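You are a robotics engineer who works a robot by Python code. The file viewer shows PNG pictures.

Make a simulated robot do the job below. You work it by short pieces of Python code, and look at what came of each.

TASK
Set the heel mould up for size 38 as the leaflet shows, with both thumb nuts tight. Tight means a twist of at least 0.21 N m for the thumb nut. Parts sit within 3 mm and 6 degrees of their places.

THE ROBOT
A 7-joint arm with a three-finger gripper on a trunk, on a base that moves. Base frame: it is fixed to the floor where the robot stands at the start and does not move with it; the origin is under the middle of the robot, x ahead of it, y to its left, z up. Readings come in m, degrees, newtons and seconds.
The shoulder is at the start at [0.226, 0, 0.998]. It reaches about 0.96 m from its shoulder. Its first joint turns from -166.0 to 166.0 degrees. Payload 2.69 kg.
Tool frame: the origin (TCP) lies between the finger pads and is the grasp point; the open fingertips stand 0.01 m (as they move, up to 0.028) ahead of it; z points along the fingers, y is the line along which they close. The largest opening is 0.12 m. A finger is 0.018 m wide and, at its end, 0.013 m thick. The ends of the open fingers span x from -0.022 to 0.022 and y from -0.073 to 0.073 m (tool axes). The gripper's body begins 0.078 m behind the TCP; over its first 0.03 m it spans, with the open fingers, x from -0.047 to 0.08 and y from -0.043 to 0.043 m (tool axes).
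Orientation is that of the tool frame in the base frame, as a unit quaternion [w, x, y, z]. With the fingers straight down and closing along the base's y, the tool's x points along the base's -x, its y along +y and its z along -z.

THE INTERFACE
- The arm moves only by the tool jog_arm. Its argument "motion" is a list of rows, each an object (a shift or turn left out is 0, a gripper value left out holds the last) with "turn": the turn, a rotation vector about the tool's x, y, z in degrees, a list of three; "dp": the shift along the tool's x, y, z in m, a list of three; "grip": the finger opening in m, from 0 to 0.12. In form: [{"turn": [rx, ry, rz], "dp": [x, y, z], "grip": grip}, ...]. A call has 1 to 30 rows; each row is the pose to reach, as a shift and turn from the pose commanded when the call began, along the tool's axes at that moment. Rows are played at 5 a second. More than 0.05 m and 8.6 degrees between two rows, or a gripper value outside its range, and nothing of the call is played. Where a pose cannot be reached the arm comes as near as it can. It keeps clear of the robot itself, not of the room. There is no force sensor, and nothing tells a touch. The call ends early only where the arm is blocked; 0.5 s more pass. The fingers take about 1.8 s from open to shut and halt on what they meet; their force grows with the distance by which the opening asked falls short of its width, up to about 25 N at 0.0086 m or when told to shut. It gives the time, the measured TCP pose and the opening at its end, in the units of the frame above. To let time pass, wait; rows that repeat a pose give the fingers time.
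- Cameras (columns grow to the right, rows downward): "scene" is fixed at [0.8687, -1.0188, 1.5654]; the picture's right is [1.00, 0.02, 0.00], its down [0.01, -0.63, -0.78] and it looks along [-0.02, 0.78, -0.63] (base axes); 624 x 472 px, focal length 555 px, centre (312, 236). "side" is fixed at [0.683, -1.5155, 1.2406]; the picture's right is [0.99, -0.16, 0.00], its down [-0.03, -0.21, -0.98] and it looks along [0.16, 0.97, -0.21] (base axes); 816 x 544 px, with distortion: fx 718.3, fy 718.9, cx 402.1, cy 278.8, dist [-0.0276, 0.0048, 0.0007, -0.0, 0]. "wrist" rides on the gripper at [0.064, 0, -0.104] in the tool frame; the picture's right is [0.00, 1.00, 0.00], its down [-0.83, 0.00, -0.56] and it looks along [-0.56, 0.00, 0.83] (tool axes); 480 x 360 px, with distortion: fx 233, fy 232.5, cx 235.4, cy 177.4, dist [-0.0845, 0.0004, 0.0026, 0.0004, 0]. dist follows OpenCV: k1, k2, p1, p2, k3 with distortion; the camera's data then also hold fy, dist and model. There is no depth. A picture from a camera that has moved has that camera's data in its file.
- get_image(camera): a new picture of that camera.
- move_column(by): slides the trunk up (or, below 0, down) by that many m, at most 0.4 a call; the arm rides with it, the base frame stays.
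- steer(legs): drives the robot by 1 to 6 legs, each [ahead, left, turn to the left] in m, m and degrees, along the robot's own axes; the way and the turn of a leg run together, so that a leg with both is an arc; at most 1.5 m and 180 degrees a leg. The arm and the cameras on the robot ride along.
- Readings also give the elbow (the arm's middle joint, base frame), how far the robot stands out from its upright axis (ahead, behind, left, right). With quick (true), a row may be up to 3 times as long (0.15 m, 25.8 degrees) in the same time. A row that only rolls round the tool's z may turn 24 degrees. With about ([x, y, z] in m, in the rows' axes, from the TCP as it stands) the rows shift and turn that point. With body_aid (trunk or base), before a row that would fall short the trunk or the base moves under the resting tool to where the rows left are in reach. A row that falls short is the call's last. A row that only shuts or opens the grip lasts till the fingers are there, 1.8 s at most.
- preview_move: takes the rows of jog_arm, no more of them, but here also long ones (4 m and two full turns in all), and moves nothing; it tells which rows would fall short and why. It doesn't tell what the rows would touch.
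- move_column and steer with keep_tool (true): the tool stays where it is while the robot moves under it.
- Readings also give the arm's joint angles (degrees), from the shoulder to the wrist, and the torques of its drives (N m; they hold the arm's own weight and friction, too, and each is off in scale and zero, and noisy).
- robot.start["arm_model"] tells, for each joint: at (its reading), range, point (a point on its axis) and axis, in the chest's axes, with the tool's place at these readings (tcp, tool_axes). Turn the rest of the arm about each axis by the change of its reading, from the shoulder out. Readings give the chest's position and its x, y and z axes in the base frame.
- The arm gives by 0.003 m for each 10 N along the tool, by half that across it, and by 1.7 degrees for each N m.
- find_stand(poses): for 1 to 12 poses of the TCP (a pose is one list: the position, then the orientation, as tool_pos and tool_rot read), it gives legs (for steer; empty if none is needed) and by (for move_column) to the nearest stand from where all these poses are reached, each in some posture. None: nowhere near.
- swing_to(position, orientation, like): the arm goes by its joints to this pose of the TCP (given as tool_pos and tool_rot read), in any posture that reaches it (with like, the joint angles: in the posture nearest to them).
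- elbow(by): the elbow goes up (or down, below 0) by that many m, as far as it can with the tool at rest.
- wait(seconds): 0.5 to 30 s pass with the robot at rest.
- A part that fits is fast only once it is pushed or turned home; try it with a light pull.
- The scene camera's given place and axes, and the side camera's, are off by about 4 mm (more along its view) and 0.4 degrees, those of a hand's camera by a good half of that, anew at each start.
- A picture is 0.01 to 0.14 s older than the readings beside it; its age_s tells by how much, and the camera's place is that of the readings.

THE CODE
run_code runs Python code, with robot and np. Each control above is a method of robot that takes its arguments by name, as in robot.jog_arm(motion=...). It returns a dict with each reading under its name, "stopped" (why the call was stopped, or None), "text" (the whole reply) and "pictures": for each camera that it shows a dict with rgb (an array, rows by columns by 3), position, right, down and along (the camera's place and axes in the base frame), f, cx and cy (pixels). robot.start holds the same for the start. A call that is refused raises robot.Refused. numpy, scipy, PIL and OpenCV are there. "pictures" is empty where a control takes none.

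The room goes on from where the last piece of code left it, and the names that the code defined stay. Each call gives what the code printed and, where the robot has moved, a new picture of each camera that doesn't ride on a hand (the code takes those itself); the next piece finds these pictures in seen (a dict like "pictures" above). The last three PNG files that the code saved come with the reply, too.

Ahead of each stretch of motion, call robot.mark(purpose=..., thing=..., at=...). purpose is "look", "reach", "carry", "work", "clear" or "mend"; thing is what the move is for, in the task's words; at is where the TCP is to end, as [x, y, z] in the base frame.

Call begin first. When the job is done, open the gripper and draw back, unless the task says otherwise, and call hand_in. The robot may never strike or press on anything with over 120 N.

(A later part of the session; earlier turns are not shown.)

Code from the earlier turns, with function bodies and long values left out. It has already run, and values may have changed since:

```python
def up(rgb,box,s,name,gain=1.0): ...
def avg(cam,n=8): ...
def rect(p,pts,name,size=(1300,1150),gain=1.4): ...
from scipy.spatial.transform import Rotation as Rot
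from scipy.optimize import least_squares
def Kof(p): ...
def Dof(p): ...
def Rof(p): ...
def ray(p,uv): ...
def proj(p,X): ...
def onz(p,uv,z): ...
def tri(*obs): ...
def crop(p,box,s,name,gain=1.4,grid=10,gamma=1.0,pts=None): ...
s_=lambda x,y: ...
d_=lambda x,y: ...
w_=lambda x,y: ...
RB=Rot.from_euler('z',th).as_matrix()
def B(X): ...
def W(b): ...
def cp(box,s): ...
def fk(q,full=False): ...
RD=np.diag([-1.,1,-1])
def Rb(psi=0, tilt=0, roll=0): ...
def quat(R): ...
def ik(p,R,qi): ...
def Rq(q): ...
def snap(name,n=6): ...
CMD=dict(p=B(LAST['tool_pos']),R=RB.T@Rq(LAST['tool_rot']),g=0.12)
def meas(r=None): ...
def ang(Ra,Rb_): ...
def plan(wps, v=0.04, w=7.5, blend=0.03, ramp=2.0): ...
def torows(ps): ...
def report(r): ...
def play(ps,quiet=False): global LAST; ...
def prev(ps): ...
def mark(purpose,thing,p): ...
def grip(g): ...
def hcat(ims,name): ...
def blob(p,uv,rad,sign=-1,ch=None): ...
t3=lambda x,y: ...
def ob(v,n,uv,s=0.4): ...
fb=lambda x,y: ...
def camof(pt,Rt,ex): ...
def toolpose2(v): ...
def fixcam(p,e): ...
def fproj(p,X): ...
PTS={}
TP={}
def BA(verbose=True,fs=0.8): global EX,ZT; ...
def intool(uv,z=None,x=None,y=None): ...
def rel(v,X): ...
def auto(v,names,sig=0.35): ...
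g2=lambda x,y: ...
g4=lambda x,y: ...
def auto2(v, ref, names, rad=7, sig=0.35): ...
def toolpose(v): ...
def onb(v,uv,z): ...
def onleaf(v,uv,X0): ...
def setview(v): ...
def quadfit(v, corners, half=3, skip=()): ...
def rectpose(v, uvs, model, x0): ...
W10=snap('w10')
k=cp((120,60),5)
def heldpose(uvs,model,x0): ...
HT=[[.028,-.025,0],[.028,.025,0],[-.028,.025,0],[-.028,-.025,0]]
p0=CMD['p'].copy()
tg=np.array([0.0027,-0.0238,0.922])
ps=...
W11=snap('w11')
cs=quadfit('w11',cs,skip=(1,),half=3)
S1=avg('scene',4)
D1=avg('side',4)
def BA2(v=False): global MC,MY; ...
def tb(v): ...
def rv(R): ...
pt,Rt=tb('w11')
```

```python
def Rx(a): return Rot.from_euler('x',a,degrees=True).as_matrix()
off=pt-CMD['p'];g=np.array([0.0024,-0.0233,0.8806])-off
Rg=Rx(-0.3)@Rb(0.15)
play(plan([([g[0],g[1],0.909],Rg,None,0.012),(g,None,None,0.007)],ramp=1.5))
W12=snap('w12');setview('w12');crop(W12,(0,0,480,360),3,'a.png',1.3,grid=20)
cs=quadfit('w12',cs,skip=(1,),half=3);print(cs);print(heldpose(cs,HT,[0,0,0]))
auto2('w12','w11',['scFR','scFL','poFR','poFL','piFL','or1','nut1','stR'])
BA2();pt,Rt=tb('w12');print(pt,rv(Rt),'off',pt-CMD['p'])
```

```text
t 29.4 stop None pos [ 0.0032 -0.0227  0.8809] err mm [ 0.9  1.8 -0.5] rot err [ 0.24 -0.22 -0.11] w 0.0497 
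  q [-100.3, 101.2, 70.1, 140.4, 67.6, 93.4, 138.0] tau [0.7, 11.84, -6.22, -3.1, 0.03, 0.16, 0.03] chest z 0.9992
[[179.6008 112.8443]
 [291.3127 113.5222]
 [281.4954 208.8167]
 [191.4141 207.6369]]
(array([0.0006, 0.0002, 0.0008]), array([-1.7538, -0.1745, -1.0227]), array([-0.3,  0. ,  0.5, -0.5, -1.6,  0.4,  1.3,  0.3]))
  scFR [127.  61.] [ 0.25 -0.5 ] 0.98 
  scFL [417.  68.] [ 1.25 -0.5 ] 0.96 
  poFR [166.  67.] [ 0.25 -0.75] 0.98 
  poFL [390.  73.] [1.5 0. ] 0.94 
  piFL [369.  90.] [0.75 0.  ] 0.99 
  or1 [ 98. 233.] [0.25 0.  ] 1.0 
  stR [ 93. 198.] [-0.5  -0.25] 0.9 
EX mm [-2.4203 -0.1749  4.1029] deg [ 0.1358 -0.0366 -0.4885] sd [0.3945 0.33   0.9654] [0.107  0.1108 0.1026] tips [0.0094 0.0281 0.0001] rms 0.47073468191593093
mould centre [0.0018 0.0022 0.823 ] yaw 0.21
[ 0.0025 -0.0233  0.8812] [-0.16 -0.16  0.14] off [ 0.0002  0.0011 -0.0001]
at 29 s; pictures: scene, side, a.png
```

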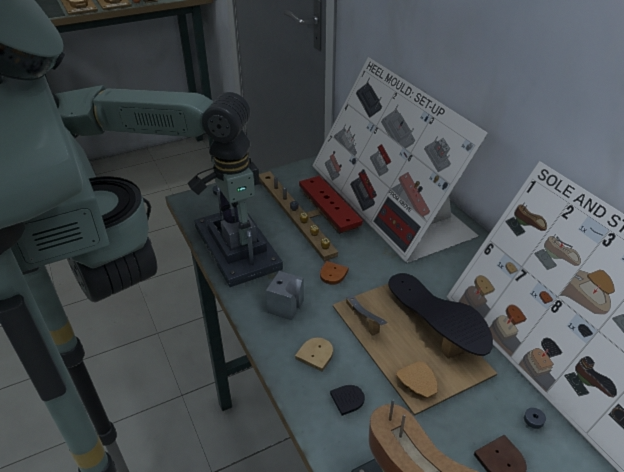

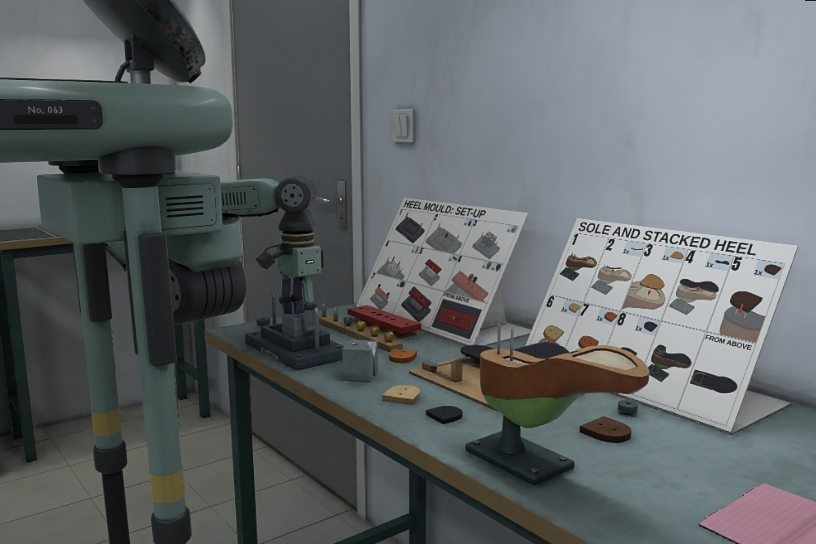

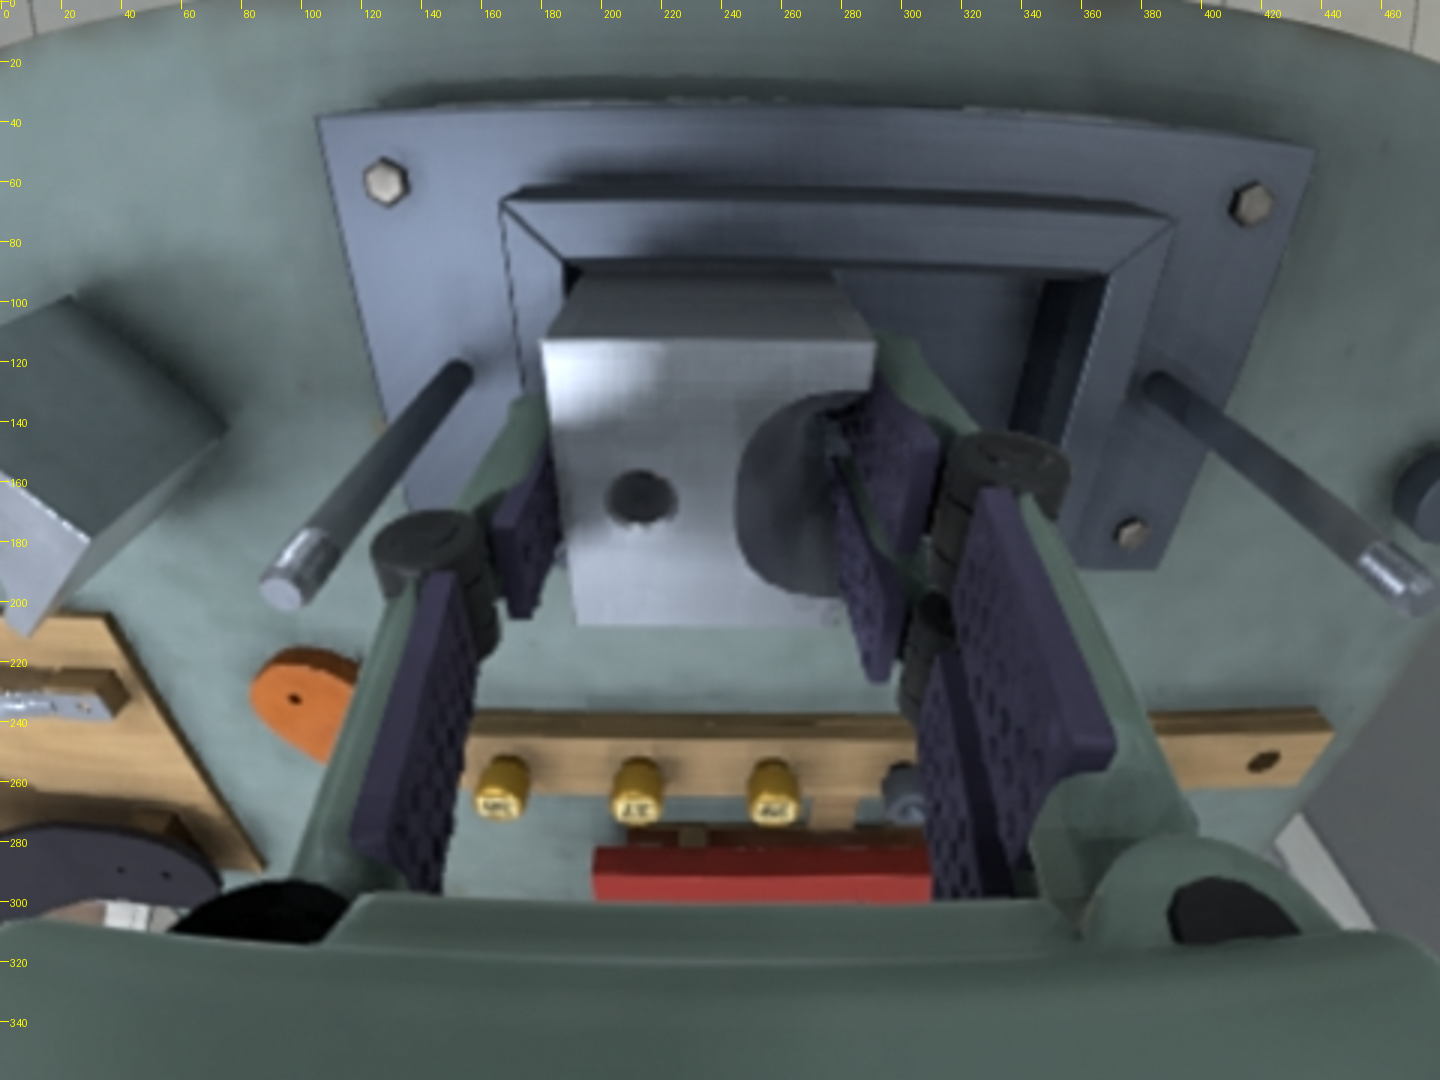

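```python
p=CMD['p'].copy();mark('clear','mould half',[p[0],p[1],0.95])
play([(p,CMD['R'],0.058)],quiet=True)
def RC_(psi): return Rx(-0.2)@Rb(psi)
tg=np.array([0.0215,-0.2038,0.912])
ps=plan([([p[0],p[1],0.945],None,None,0.025),([0.02,-0.175,0.962],RC_(105),0.07),(tg,RC_(130.3),0.072,0.025)],blend=0.02,w=8.3);prev(ps)
mark('reach','mould half',[0.0215,-0.203,0.86])
play(ps)
W13=snap('w13');setview('w13');crop(W13,(0,0,480,360),3,'a.png',1.3,grid=20)
S1=avg('scene',4);D1=avg('side',4)
hcat([crop(S1,(195,180,305,320),6,None,2.2),crop(D1,(250,265,390,390),6,None,1.8)],'c.png')
```

```text
21 rows: every row is in reach
t 34.8 stop None pos [ 0.0212 -0.2027  0.9114] err mm [-0.3  1.1 -0.6] rot err [ 0.2  -0.   -0.06] w 0.0722 
  q [-67.0, 109.7, 66.5, 140.1, 59.7, 89.0, -26.2] tau [0.23, 9.96, -5.94, -3.93, 0.15, -0.08, 0.12] chest z 0.9997
at 35 s; pictures: scene, side, a.png, c.png
```

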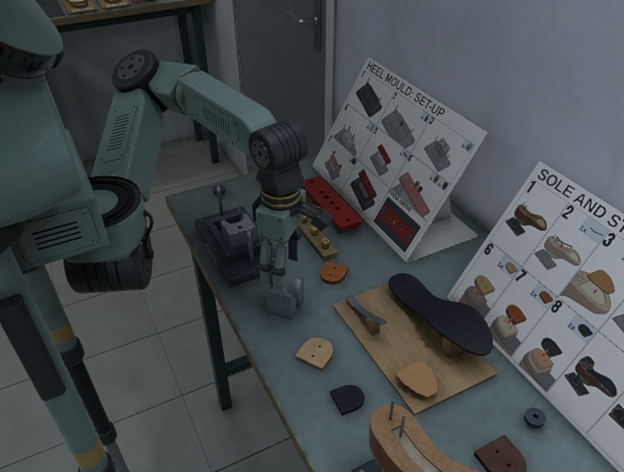

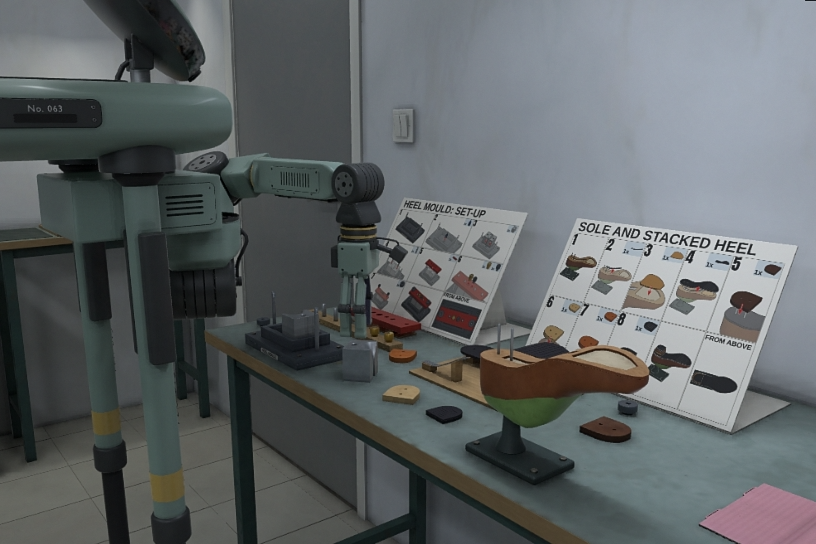

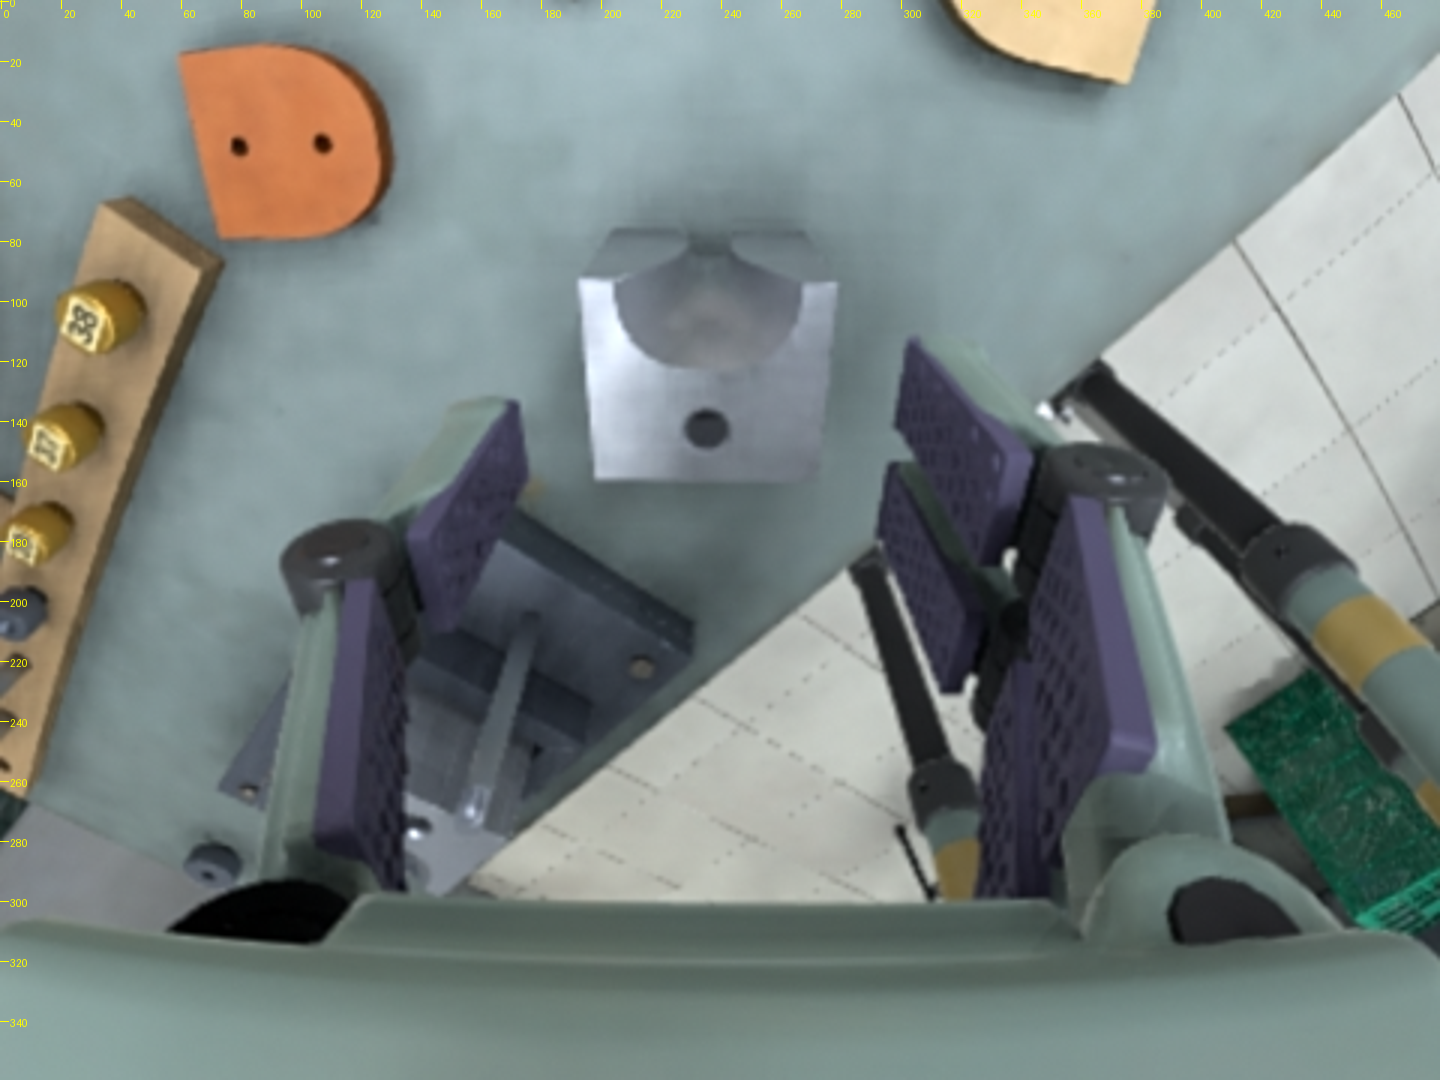

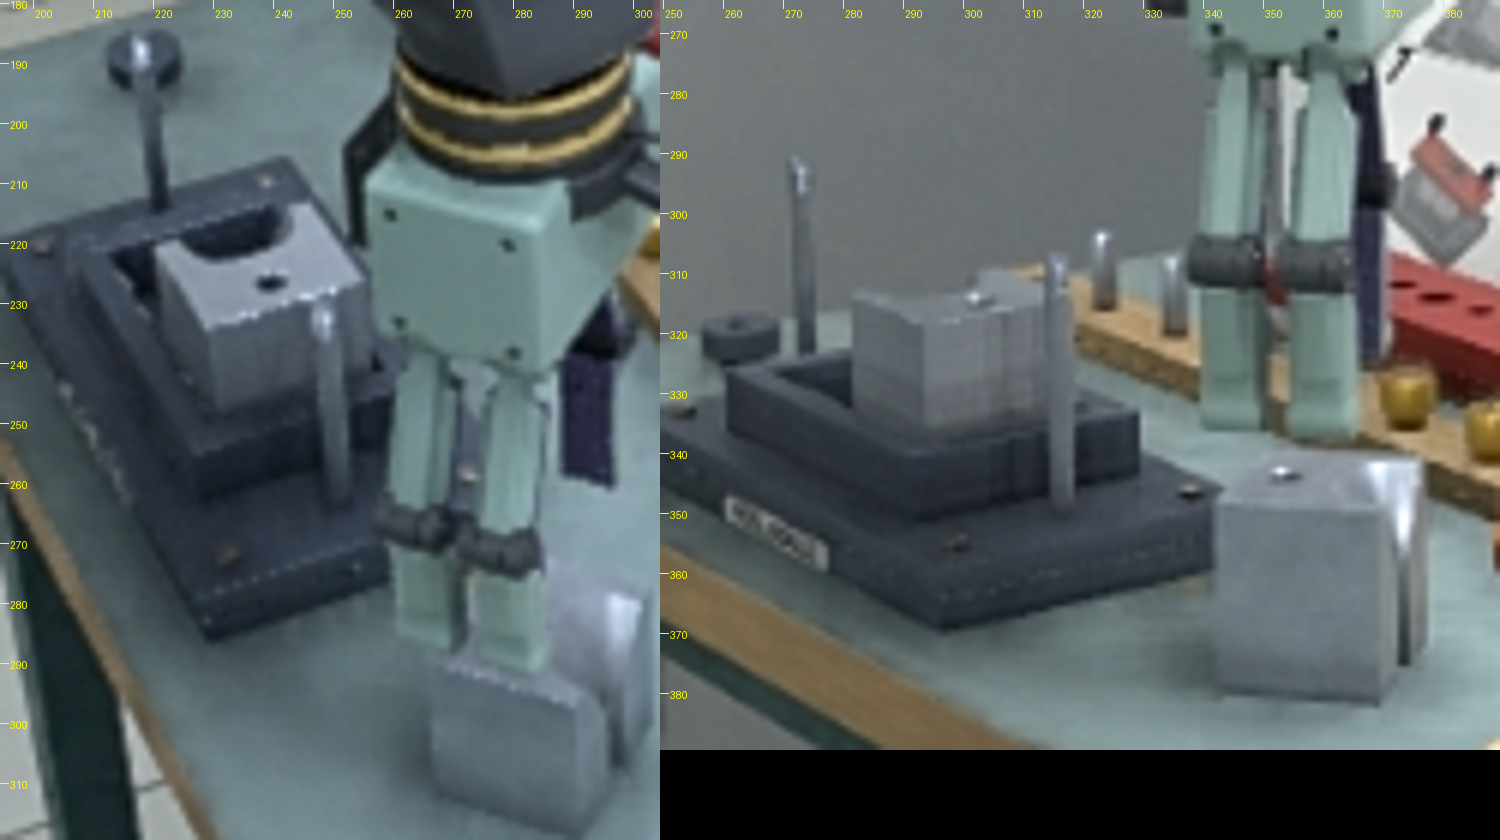

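```python
auto('w13',['or1','or2','h1hole'],.3)
ob('w13','scFR',blob(W13,t3(641,666),4.5,1,0),.5);ob('w13','scBL',blob(W13,t3(248,790),3,1,0),.6);ob('w13','nut1',blob(W13,t3(208,875),3,-1),.5)
ob('w13','b3',t3(84,325),.6);ob('w11','b3',t3(517,723),.6);ob('w12','b3',t3(497,806),.6);ob('w1','b3',t3(669,513),.6)
BA2(True);pt,Rt=tb('w13');print(pt,rv(Rt),'off',pt-CMD['p'])
cs=quadfit('w13',[t3(579,278),t3(837,282),t3(817,482),t3(595,479)],skip=(0,));
HM1=[[-.025,-.028,0],[-.025,.028,0],[.025,.028,0],[.025,-.028,0]]
print(rectpose('w13',cs,HM1,[.0215,-.203,.858,np.radians(130)]))
Hq=np.array([onb('w13',q,0.8582) for q in cs]);print(Hq,np.linalg.norm(Hq-np.roll(Hq,1,0),axis=1),Hq.mean(0))
hcat([crop(W13,(180,65,290,175),6,None,1.1,grid=5,pts=cs),crop(W13,(0,85,60,195),8,None,1.0,grid=0).rotate(-90,expand=True)],'a.png')
```

```text
or1 [107.9  47.4] [-0.8 -0. ]
or2 [80.3 48.6] [-1.1 -0.2]
h1hole [235.8 143.3] [-0.5 -0.8]
EX mm [-2.466 -0.175  4.311] deg [ 0.1436 -0.0692 -0.5328] sd [0.3298 0.2897 0.8819] [0.0866 0.0829 0.0884] tips [0.0095 0.028  0.0001] rms 0.4736364759018441
  outlier w0 pin [0.263  1.5177]
w0 [-0.12  0.95  0.74] [ 0.02 -0.02 -0.04]
w1 [0.17 0.81 0.32] [ 0.15 -0.04 -0.  ]
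w11 [-0.14 -0.51 -0.69] [-0.    0.02 -0.06]
w12 [ 0.32 -0.13 -0.33] [-0.08 -0.01  0.01]
w13 [-0.19 -0.15 -0.13] [-0.01  0.02  0.08]
w2 [ 0.13 -0.14  0.24] [-0.   -0.01 -0.06]
w3 [-0.23 -0.45  0.09] [-0.05 -0.02  0.02]
w5 [ 0.28 -0.27 -0.5 ] [-0.03 -0.01  0.04]
w6 [0.28 0.37 0.36] [-0.02 -0.01  0.09]
w7 [-0.71  0.43  0.33] [ 0.01  0.02 -0.01]
b3 [ 0.1617 -0.0975  0.8312] [0.6 0.6 1.1]
dark [0.162  0.0526 0.8305] [0.6 0.6 1.2]
dw1 [0.1615 0.1528 0.8421] [0.5 0.4 1.3]
dw2 [0.1617 0.1029 0.8423] [0.5 0.4 1.2]
h1hole [ 0.0148 -0.1946  0.8583] [0.4 0.4 1. ]
h2hole [ 0.3968 -0.2809  0.8583] [1.4 1.6 1.8]
hole [0.0014 0.0017 0.8204] [0.4 0.4 1.2]
nut1 [0.0368 0.2124 0.815 ] [0.5 0.6 1.1]
or1 [ 0.1325 -0.1747  0.8094] [0.4 0.4 1. ]
or2 [ 0.1511 -0.1599  0.8095] [0.4 0.4 1. ]
piBR [ 0.0331 -0.0515  0.8435] [0.8 0.3 1.3]
piFL [-0.0294  0.0564  0.8411] [0.3 0.9 1.8]
piFR [-0.0293 -0.0514  0.8433] [0.4 0.3 1.2]
pin [0.1611 0.2029 0.824 ] [0.5 0.7 1.5]
pintip [0.1614 0.203  0.8397] [0.5 0.8 1.6]
pl0 [0.2417 0.1191 0.8268] [0.6 0.4 1.1]
pl1 [0.2421 0.0691 0.8266] [0.6 0.5 1.1]
pl2 [0.2423 0.0459 0.8263] [0.5 0.5 1. ]
pl3 [0.242  0.0197 0.8268] [0.6 0.6 1.1]
pl4 [ 0.2425 -0.0032  0.8265] [0.6 0.6 1.1]
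pl5 [ 0.2426 -0.0534  0.8264] [0.6 0.5 1.1]
poBL [0.0429 0.0663 0.8451] [0.8 1.4 2.1]
poBR [ 0.0443 -0.0617  0.8431] [1.  0.4 1.6]
poFL [-0.0402  0.0669  0.8407] [0.4 1.  1.9]
poFR [-0.0398 -0.062   0.8426] [0.4 0.4 1.2]
scBL [0.0456 0.0965 0.8231] [0.4 0.6 1.1]
scBR [ 0.0463 -0.0918  0.823 ] [0.5 0.3 1. ]
scFL [-0.0424  0.0965  0.8228] [0.4 0.5 1.1]
scFR [-0.0416 -0.0921  0.8232] [0.3 0.3 1. ]
stL [0.002  0.0887 0.9057] [0.4 0.7 1.1]
stR [ 0.0027 -0.0841  0.906 ] [0.5 0.3 1. ]
mould centre [0.002  0.0023 0.823 ] yaw 0.22
[ 0.0218 -0.203   0.9113] [ -0.01  -0.06 130.28] off [ 0.0003  0.0008 -0.0007]
(array([ 0.0214, -0.2022,  0.8572]), np.float64(130.016014724906), array([ 0.1, -0. ,  0.1, -0. , -0.2, -0.3, -0. ,  0.3]))
[[ 0.0589 -0.2036  0.8582]
 [ 0.0164 -0.2394  0.8582]
 [-0.0159 -0.2014  0.8582]
 [ 0.0271 -0.1659  0.8582]] [0.0493 0.0556 0.0499 0.0558] [ 0.0216 -0.2026  0.8582]
at 35 s; pictures: a.png
```

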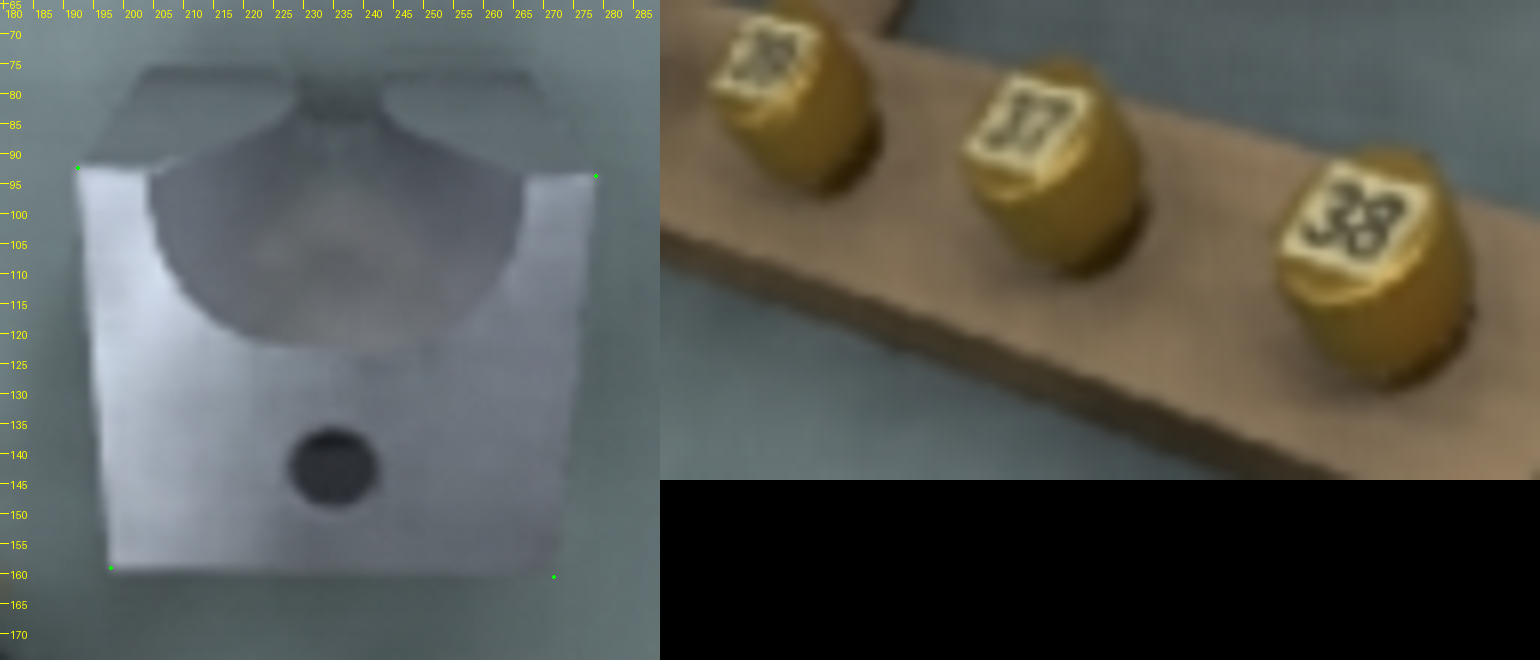

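```python
off=pt-CMD['p'];g=np.array([0.0215,-0.2025,0.861])-off
ps=plan([(g,RC_(130.1),0.068)],v=0.02);play(ps+[(g,ps[-1][1],0.0)])
W14=snap('w14');setview('w14')
HT1=[[.025,-.028,0],[.025,.028,0],[-.025,.028,0],[-.025,-.028,0]]
c0=camof(np.zeros(3),np.eye(3),EX)
cs=quadfit('w14',proj(c0,np.array(HT1)+[0,0,0.003]),skip=(0,),half=3);print(heldpose(cs,HT1,[0,0,0]))
crop(W14,(120,60,360,260),5,'a.png',1.2,grid=10,pts=cs)
```

```text
t 37.2 stop None pos [ 0.0202 -0.2028  0.8609] err mm [-1.   0.5 -0.8] rot err [0.2  0.   0.02] w 0.056 
  q [-66.0, 107.8, 75.2, 143.6, 67.7, 84.3, -28.0] tau [0.45, 10.69, -6.2, -3.12, 0.04, 0.02, 0.11] chest z 0.9997
(array([-0.001 ,  0.0002,  0.0025]), array([ 0.5799, -0.0884,  0.2138]), array([-0.1,  0. ,  0.1, -0.1, -0.3,  0.1,  0.2, -0. ]))
at 37 s; pictures: scene, side, a.png
```

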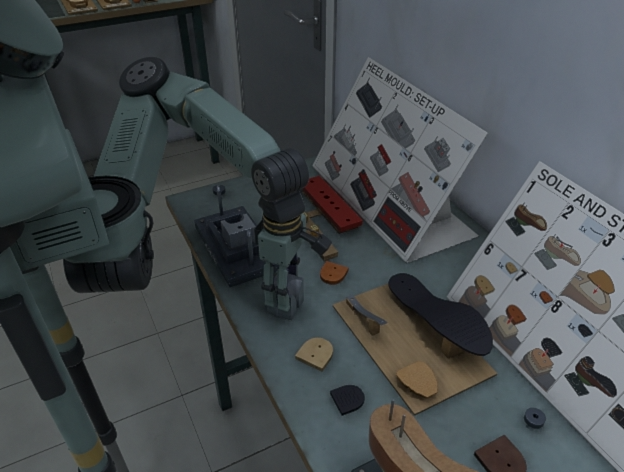

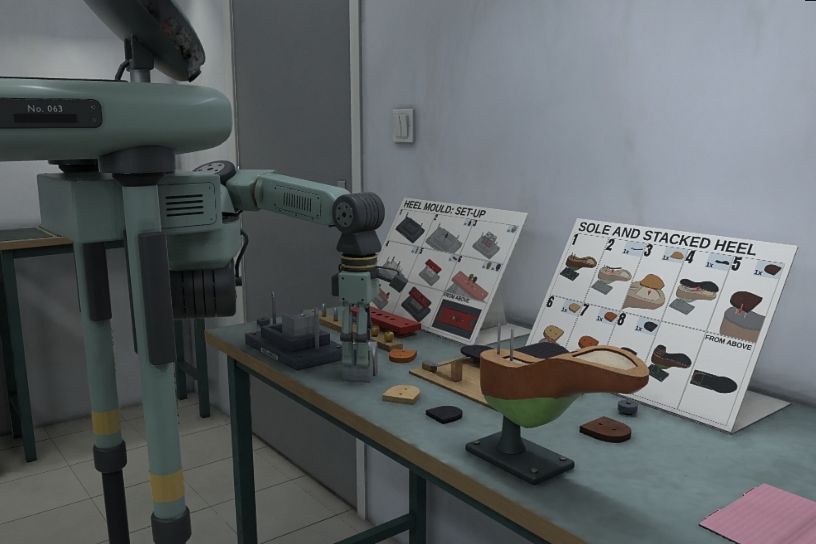

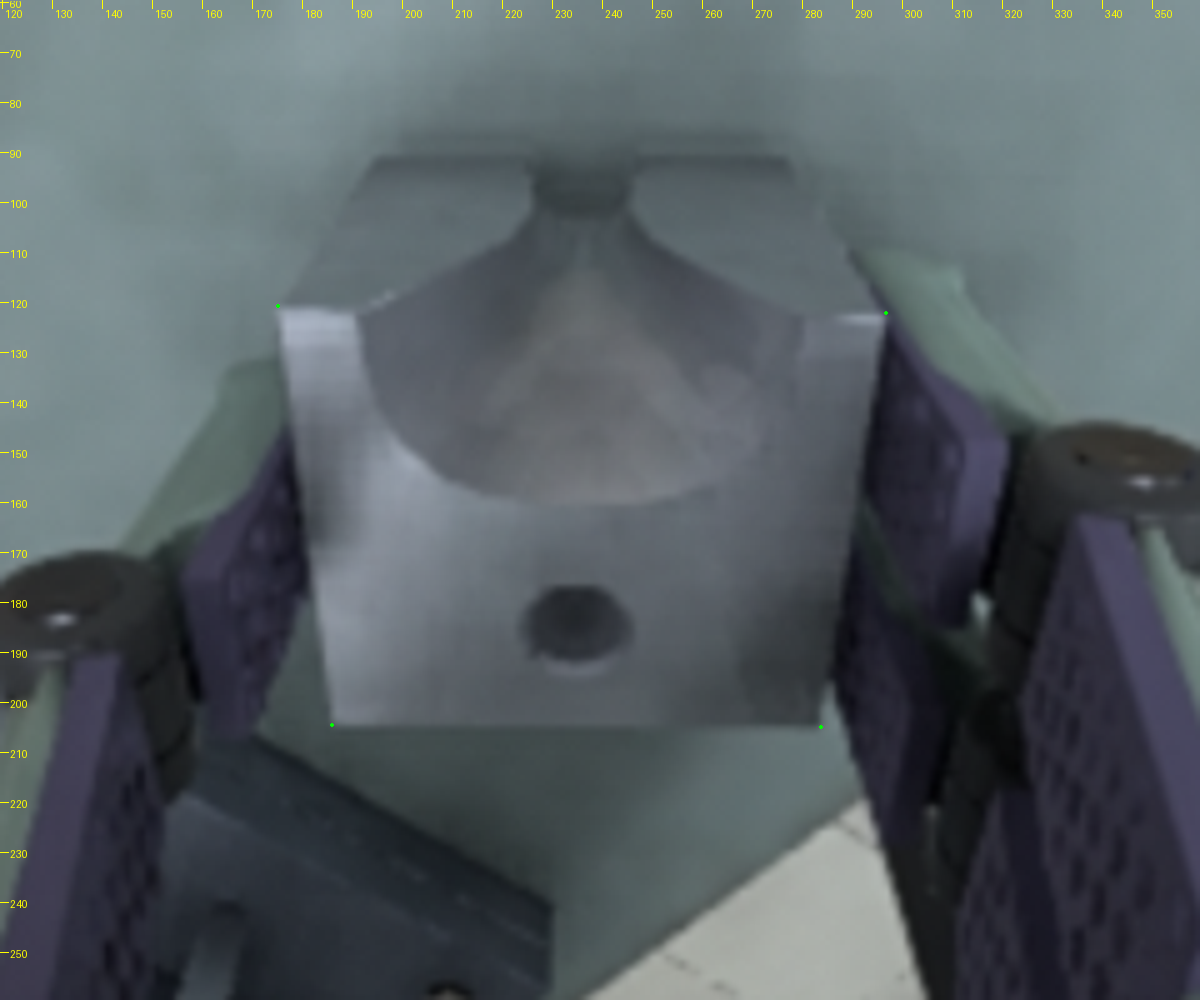

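```python
p0=CMD['p'].copy();tg=np.array([0.0022,0.0285,0.950])
mark('carry','mould half',[0.002,0.0265,0.882])
ps=plan([([p0[0],p0[1],0.90],None,None,0.025),([p0[0]-0.002,p0[1]+0.01,0.992],RC_(115),None,0.035),([0.003,0.026,0.992],RC_(90.1),None,0.04),(tg,None,None,0.02)],blend=0.03);prev(ps)
play(ps)
W15=snap('w15');setview('w15');crop(W15,(0,0,480,360),3,'a.png',1.3,grid=20)
cs=quadfit('w15',cs,skip=(0,),half=3);print(heldpose(cs,HT1,[0,0,0]))
crop(W15,(165,20,305,130),9,'b.png',1.5,grid=5,pts=proj(c0,np.array(HT1)+[-0.001,0.0002,0.0625]))
```

```text
14 rows: every row is in reach
t 40.3 stop None pos [0.0019 0.0296 0.9493] err mm [-0.3  1.1 -0.7] rot err [0.2  0.   0.11] w 0.056 
  q [-104.7, 103.7, 62.3, 130.2, 61.2, 100.9, 59.0] tau [0.77, 12.58, -8.23, -4.27, 0.1, 0.01, 0.07] chest z 0.9988
(array([-0.0012,  0.0001,  0.0025]), array([ 0.0009,  0.1904, -0.0819]), array([ 0.1,  0.2,  0.1, -0.2, -0.1,  0.2, -0.1, -0.2]))
at 40 s; pictures: scene, side, a.png, b.png
```

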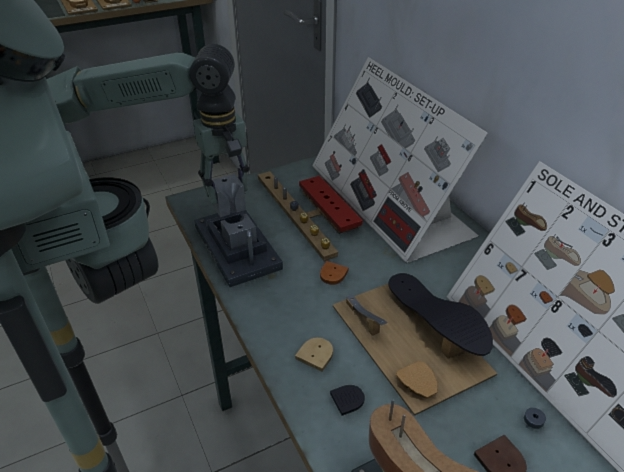

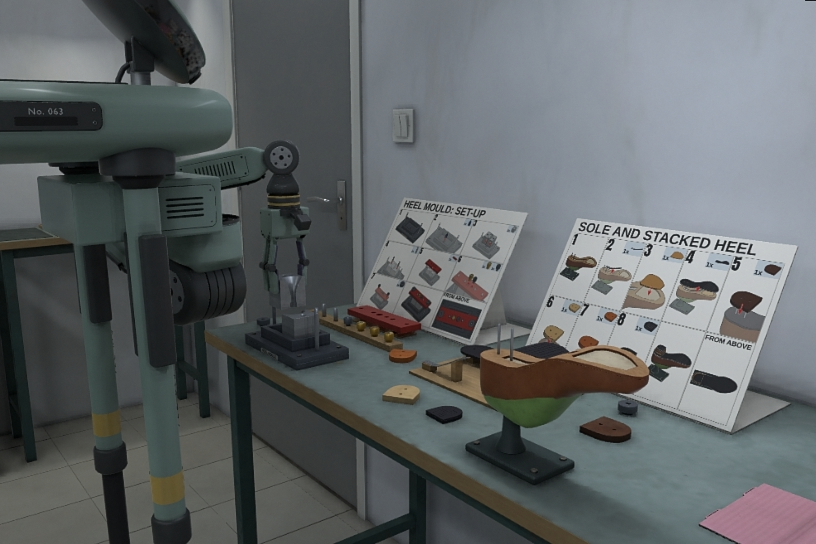

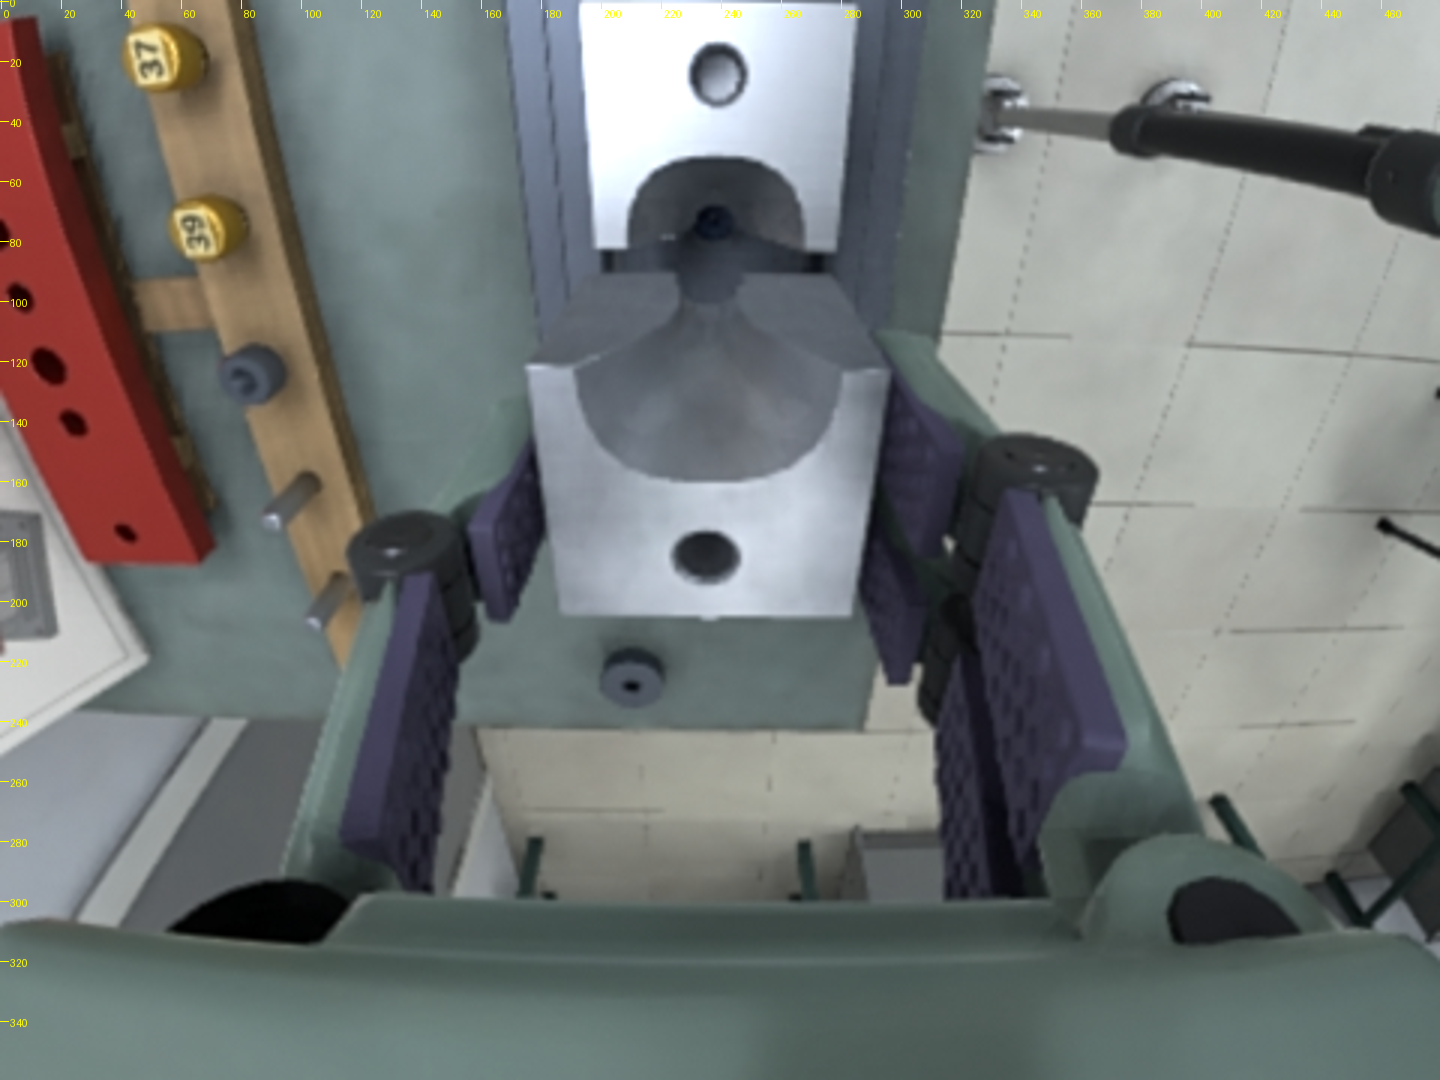

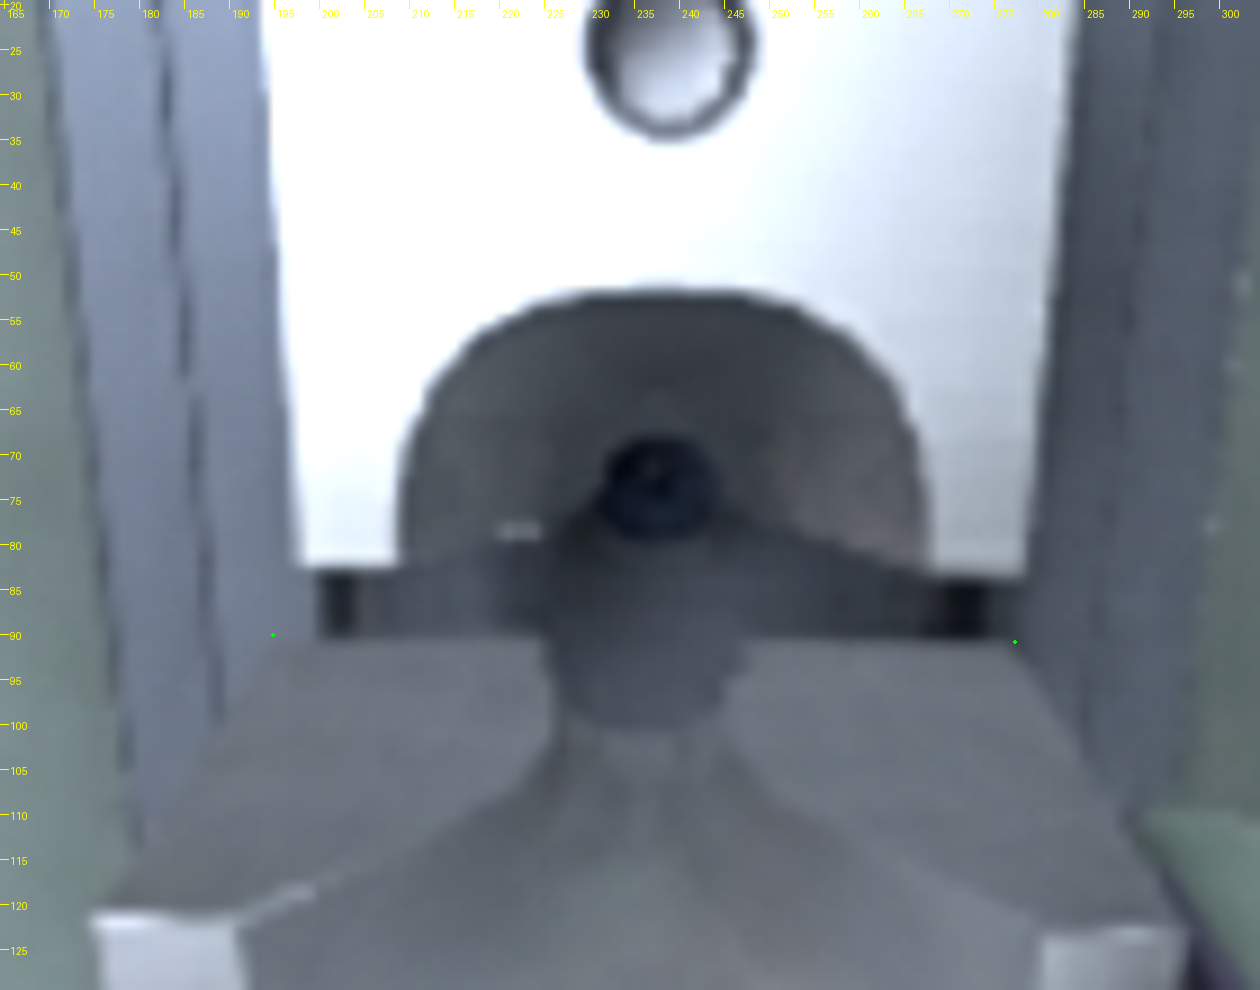

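```python
auto('w15',['pl0','pl1','pl2','pl3','nut1'],.4)
ob('w15','dw1',t3(315,624),.6);ob('w15','dw2',t3(271,522),.6);ob('w15','dark',t3(243,379),.6)
BA2();pt,Rt=tb('w15');print(pt,rv(Rt),'off',pt-CMD['p'])
k=cp((165,20),9)
for z in (0.880,):
    print('partner',[onb('w15',q,z) for q in [k(301,566),k(1026,577),t3(578,3),t3(855,3),t3(718,74)]])
print('held bottom',[pt+Rt@intool(q,z=0.0625) for q in [k(275,638),k(1012,641)]])
print('pin',onb('w15',k(660,488),0.833))
```

```text
pl0 [ 40.6 176.7] [0.8 0.5]
pl1 [ 23.  139.9] [1.  0.7]
pl2 [ 14.7 120.6] [1.1 1. ]
pl3 [ 5.1 97.5] [1.3 1.2]
nut1 [209.8 228. ] [0.4 0.3]
EX mm [-2.415  -0.0708  4.1397] deg [ 0.1665 -0.0481 -0.5092] sd [0.319  0.2752 0.8746] [0.0798 0.0767 0.086 ] tips [0.0095 0.0281 0.0001] rms 0.4749897845118869
mould centre [0.0019 0.0023 0.8231] yaw 0.22
[0.0022 0.0296 0.9493] [-0.21 -0.03 90.05] off [ 0.      0.0011 -0.0007]
partner [array([0.0288, 0.0017, 0.88  ]), array([-0.0274,  0.0019,  0.88  ]), array([ 0.0294, -0.0476,  0.88  ]), array([-0.0265, -0.0482,  0.88  ]), array([ 0.0009, -0.0344,  0.88  ])]
held bottom [array([0.0301, 0.0056, 0.887 ]), array([-0.0256,  0.0053,  0.8868])]
pin [0.0008 0.0034 0.833 ]
at 40 s; pictures: none, as the robot has not moved
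```

```python
p0=CMD['p'].copy();dz=0.8818-pt[2]
Rg=Rx(-0.05)@Rb(90.25)
play(plan([(p0+[-0.0003,-0.0015,-0.030],Rg,None,0.014),(p0+[-0.0005,-0.0029,-0.044],None,None,0.008),(p0+[-0.0005,-0.0030,dz],None,None,0.007)],ramp=1.5,blend=0.005))
W16=snap('w16');setview('w16');crop(W16,(0,0,480,360),3,'a.png',1.2,grid=20)
cs=quadfit('w16',cs,skip=(0,),half=2);print(heldpose(cs,HT1,[0,0,0]))
pt,Rt=tb('w16');print(pt,rv(Rt),'off',pt-CMD['p'])
D1=avg('side',4);crop(D1,(250,280,360,375),10,'b.png',1.8,grid=5)
```

```text
t 42.4 stop None pos [0.0016 0.0285 0.8879] err mm [-0.1  3.   5.4] rot err [ 0.01 -0.16 -0.04] w 0.056 
  q [-105.1, 99.4, 70.2, 135.2, 69.2, 96.7, 57.7] tau [1.35, 9.67, -3.19, 0.45, -0.68, -0.87, 0.07] chest z 0.9969
(array([-0.0006,  0.    ,  0.0007]), array([0.4204, 0.6301, 0.0691]), array([ 0.4,  0.4, -0.2, -0. ,  0.8, -0.1, -0.9, -0.4]))
[0.0021 0.0286 0.8884] [-0.22 -0.1  90.19] off [0.0004 0.0031 0.0059]
at 42 s; pictures: scene, side, a.png, b.png
```

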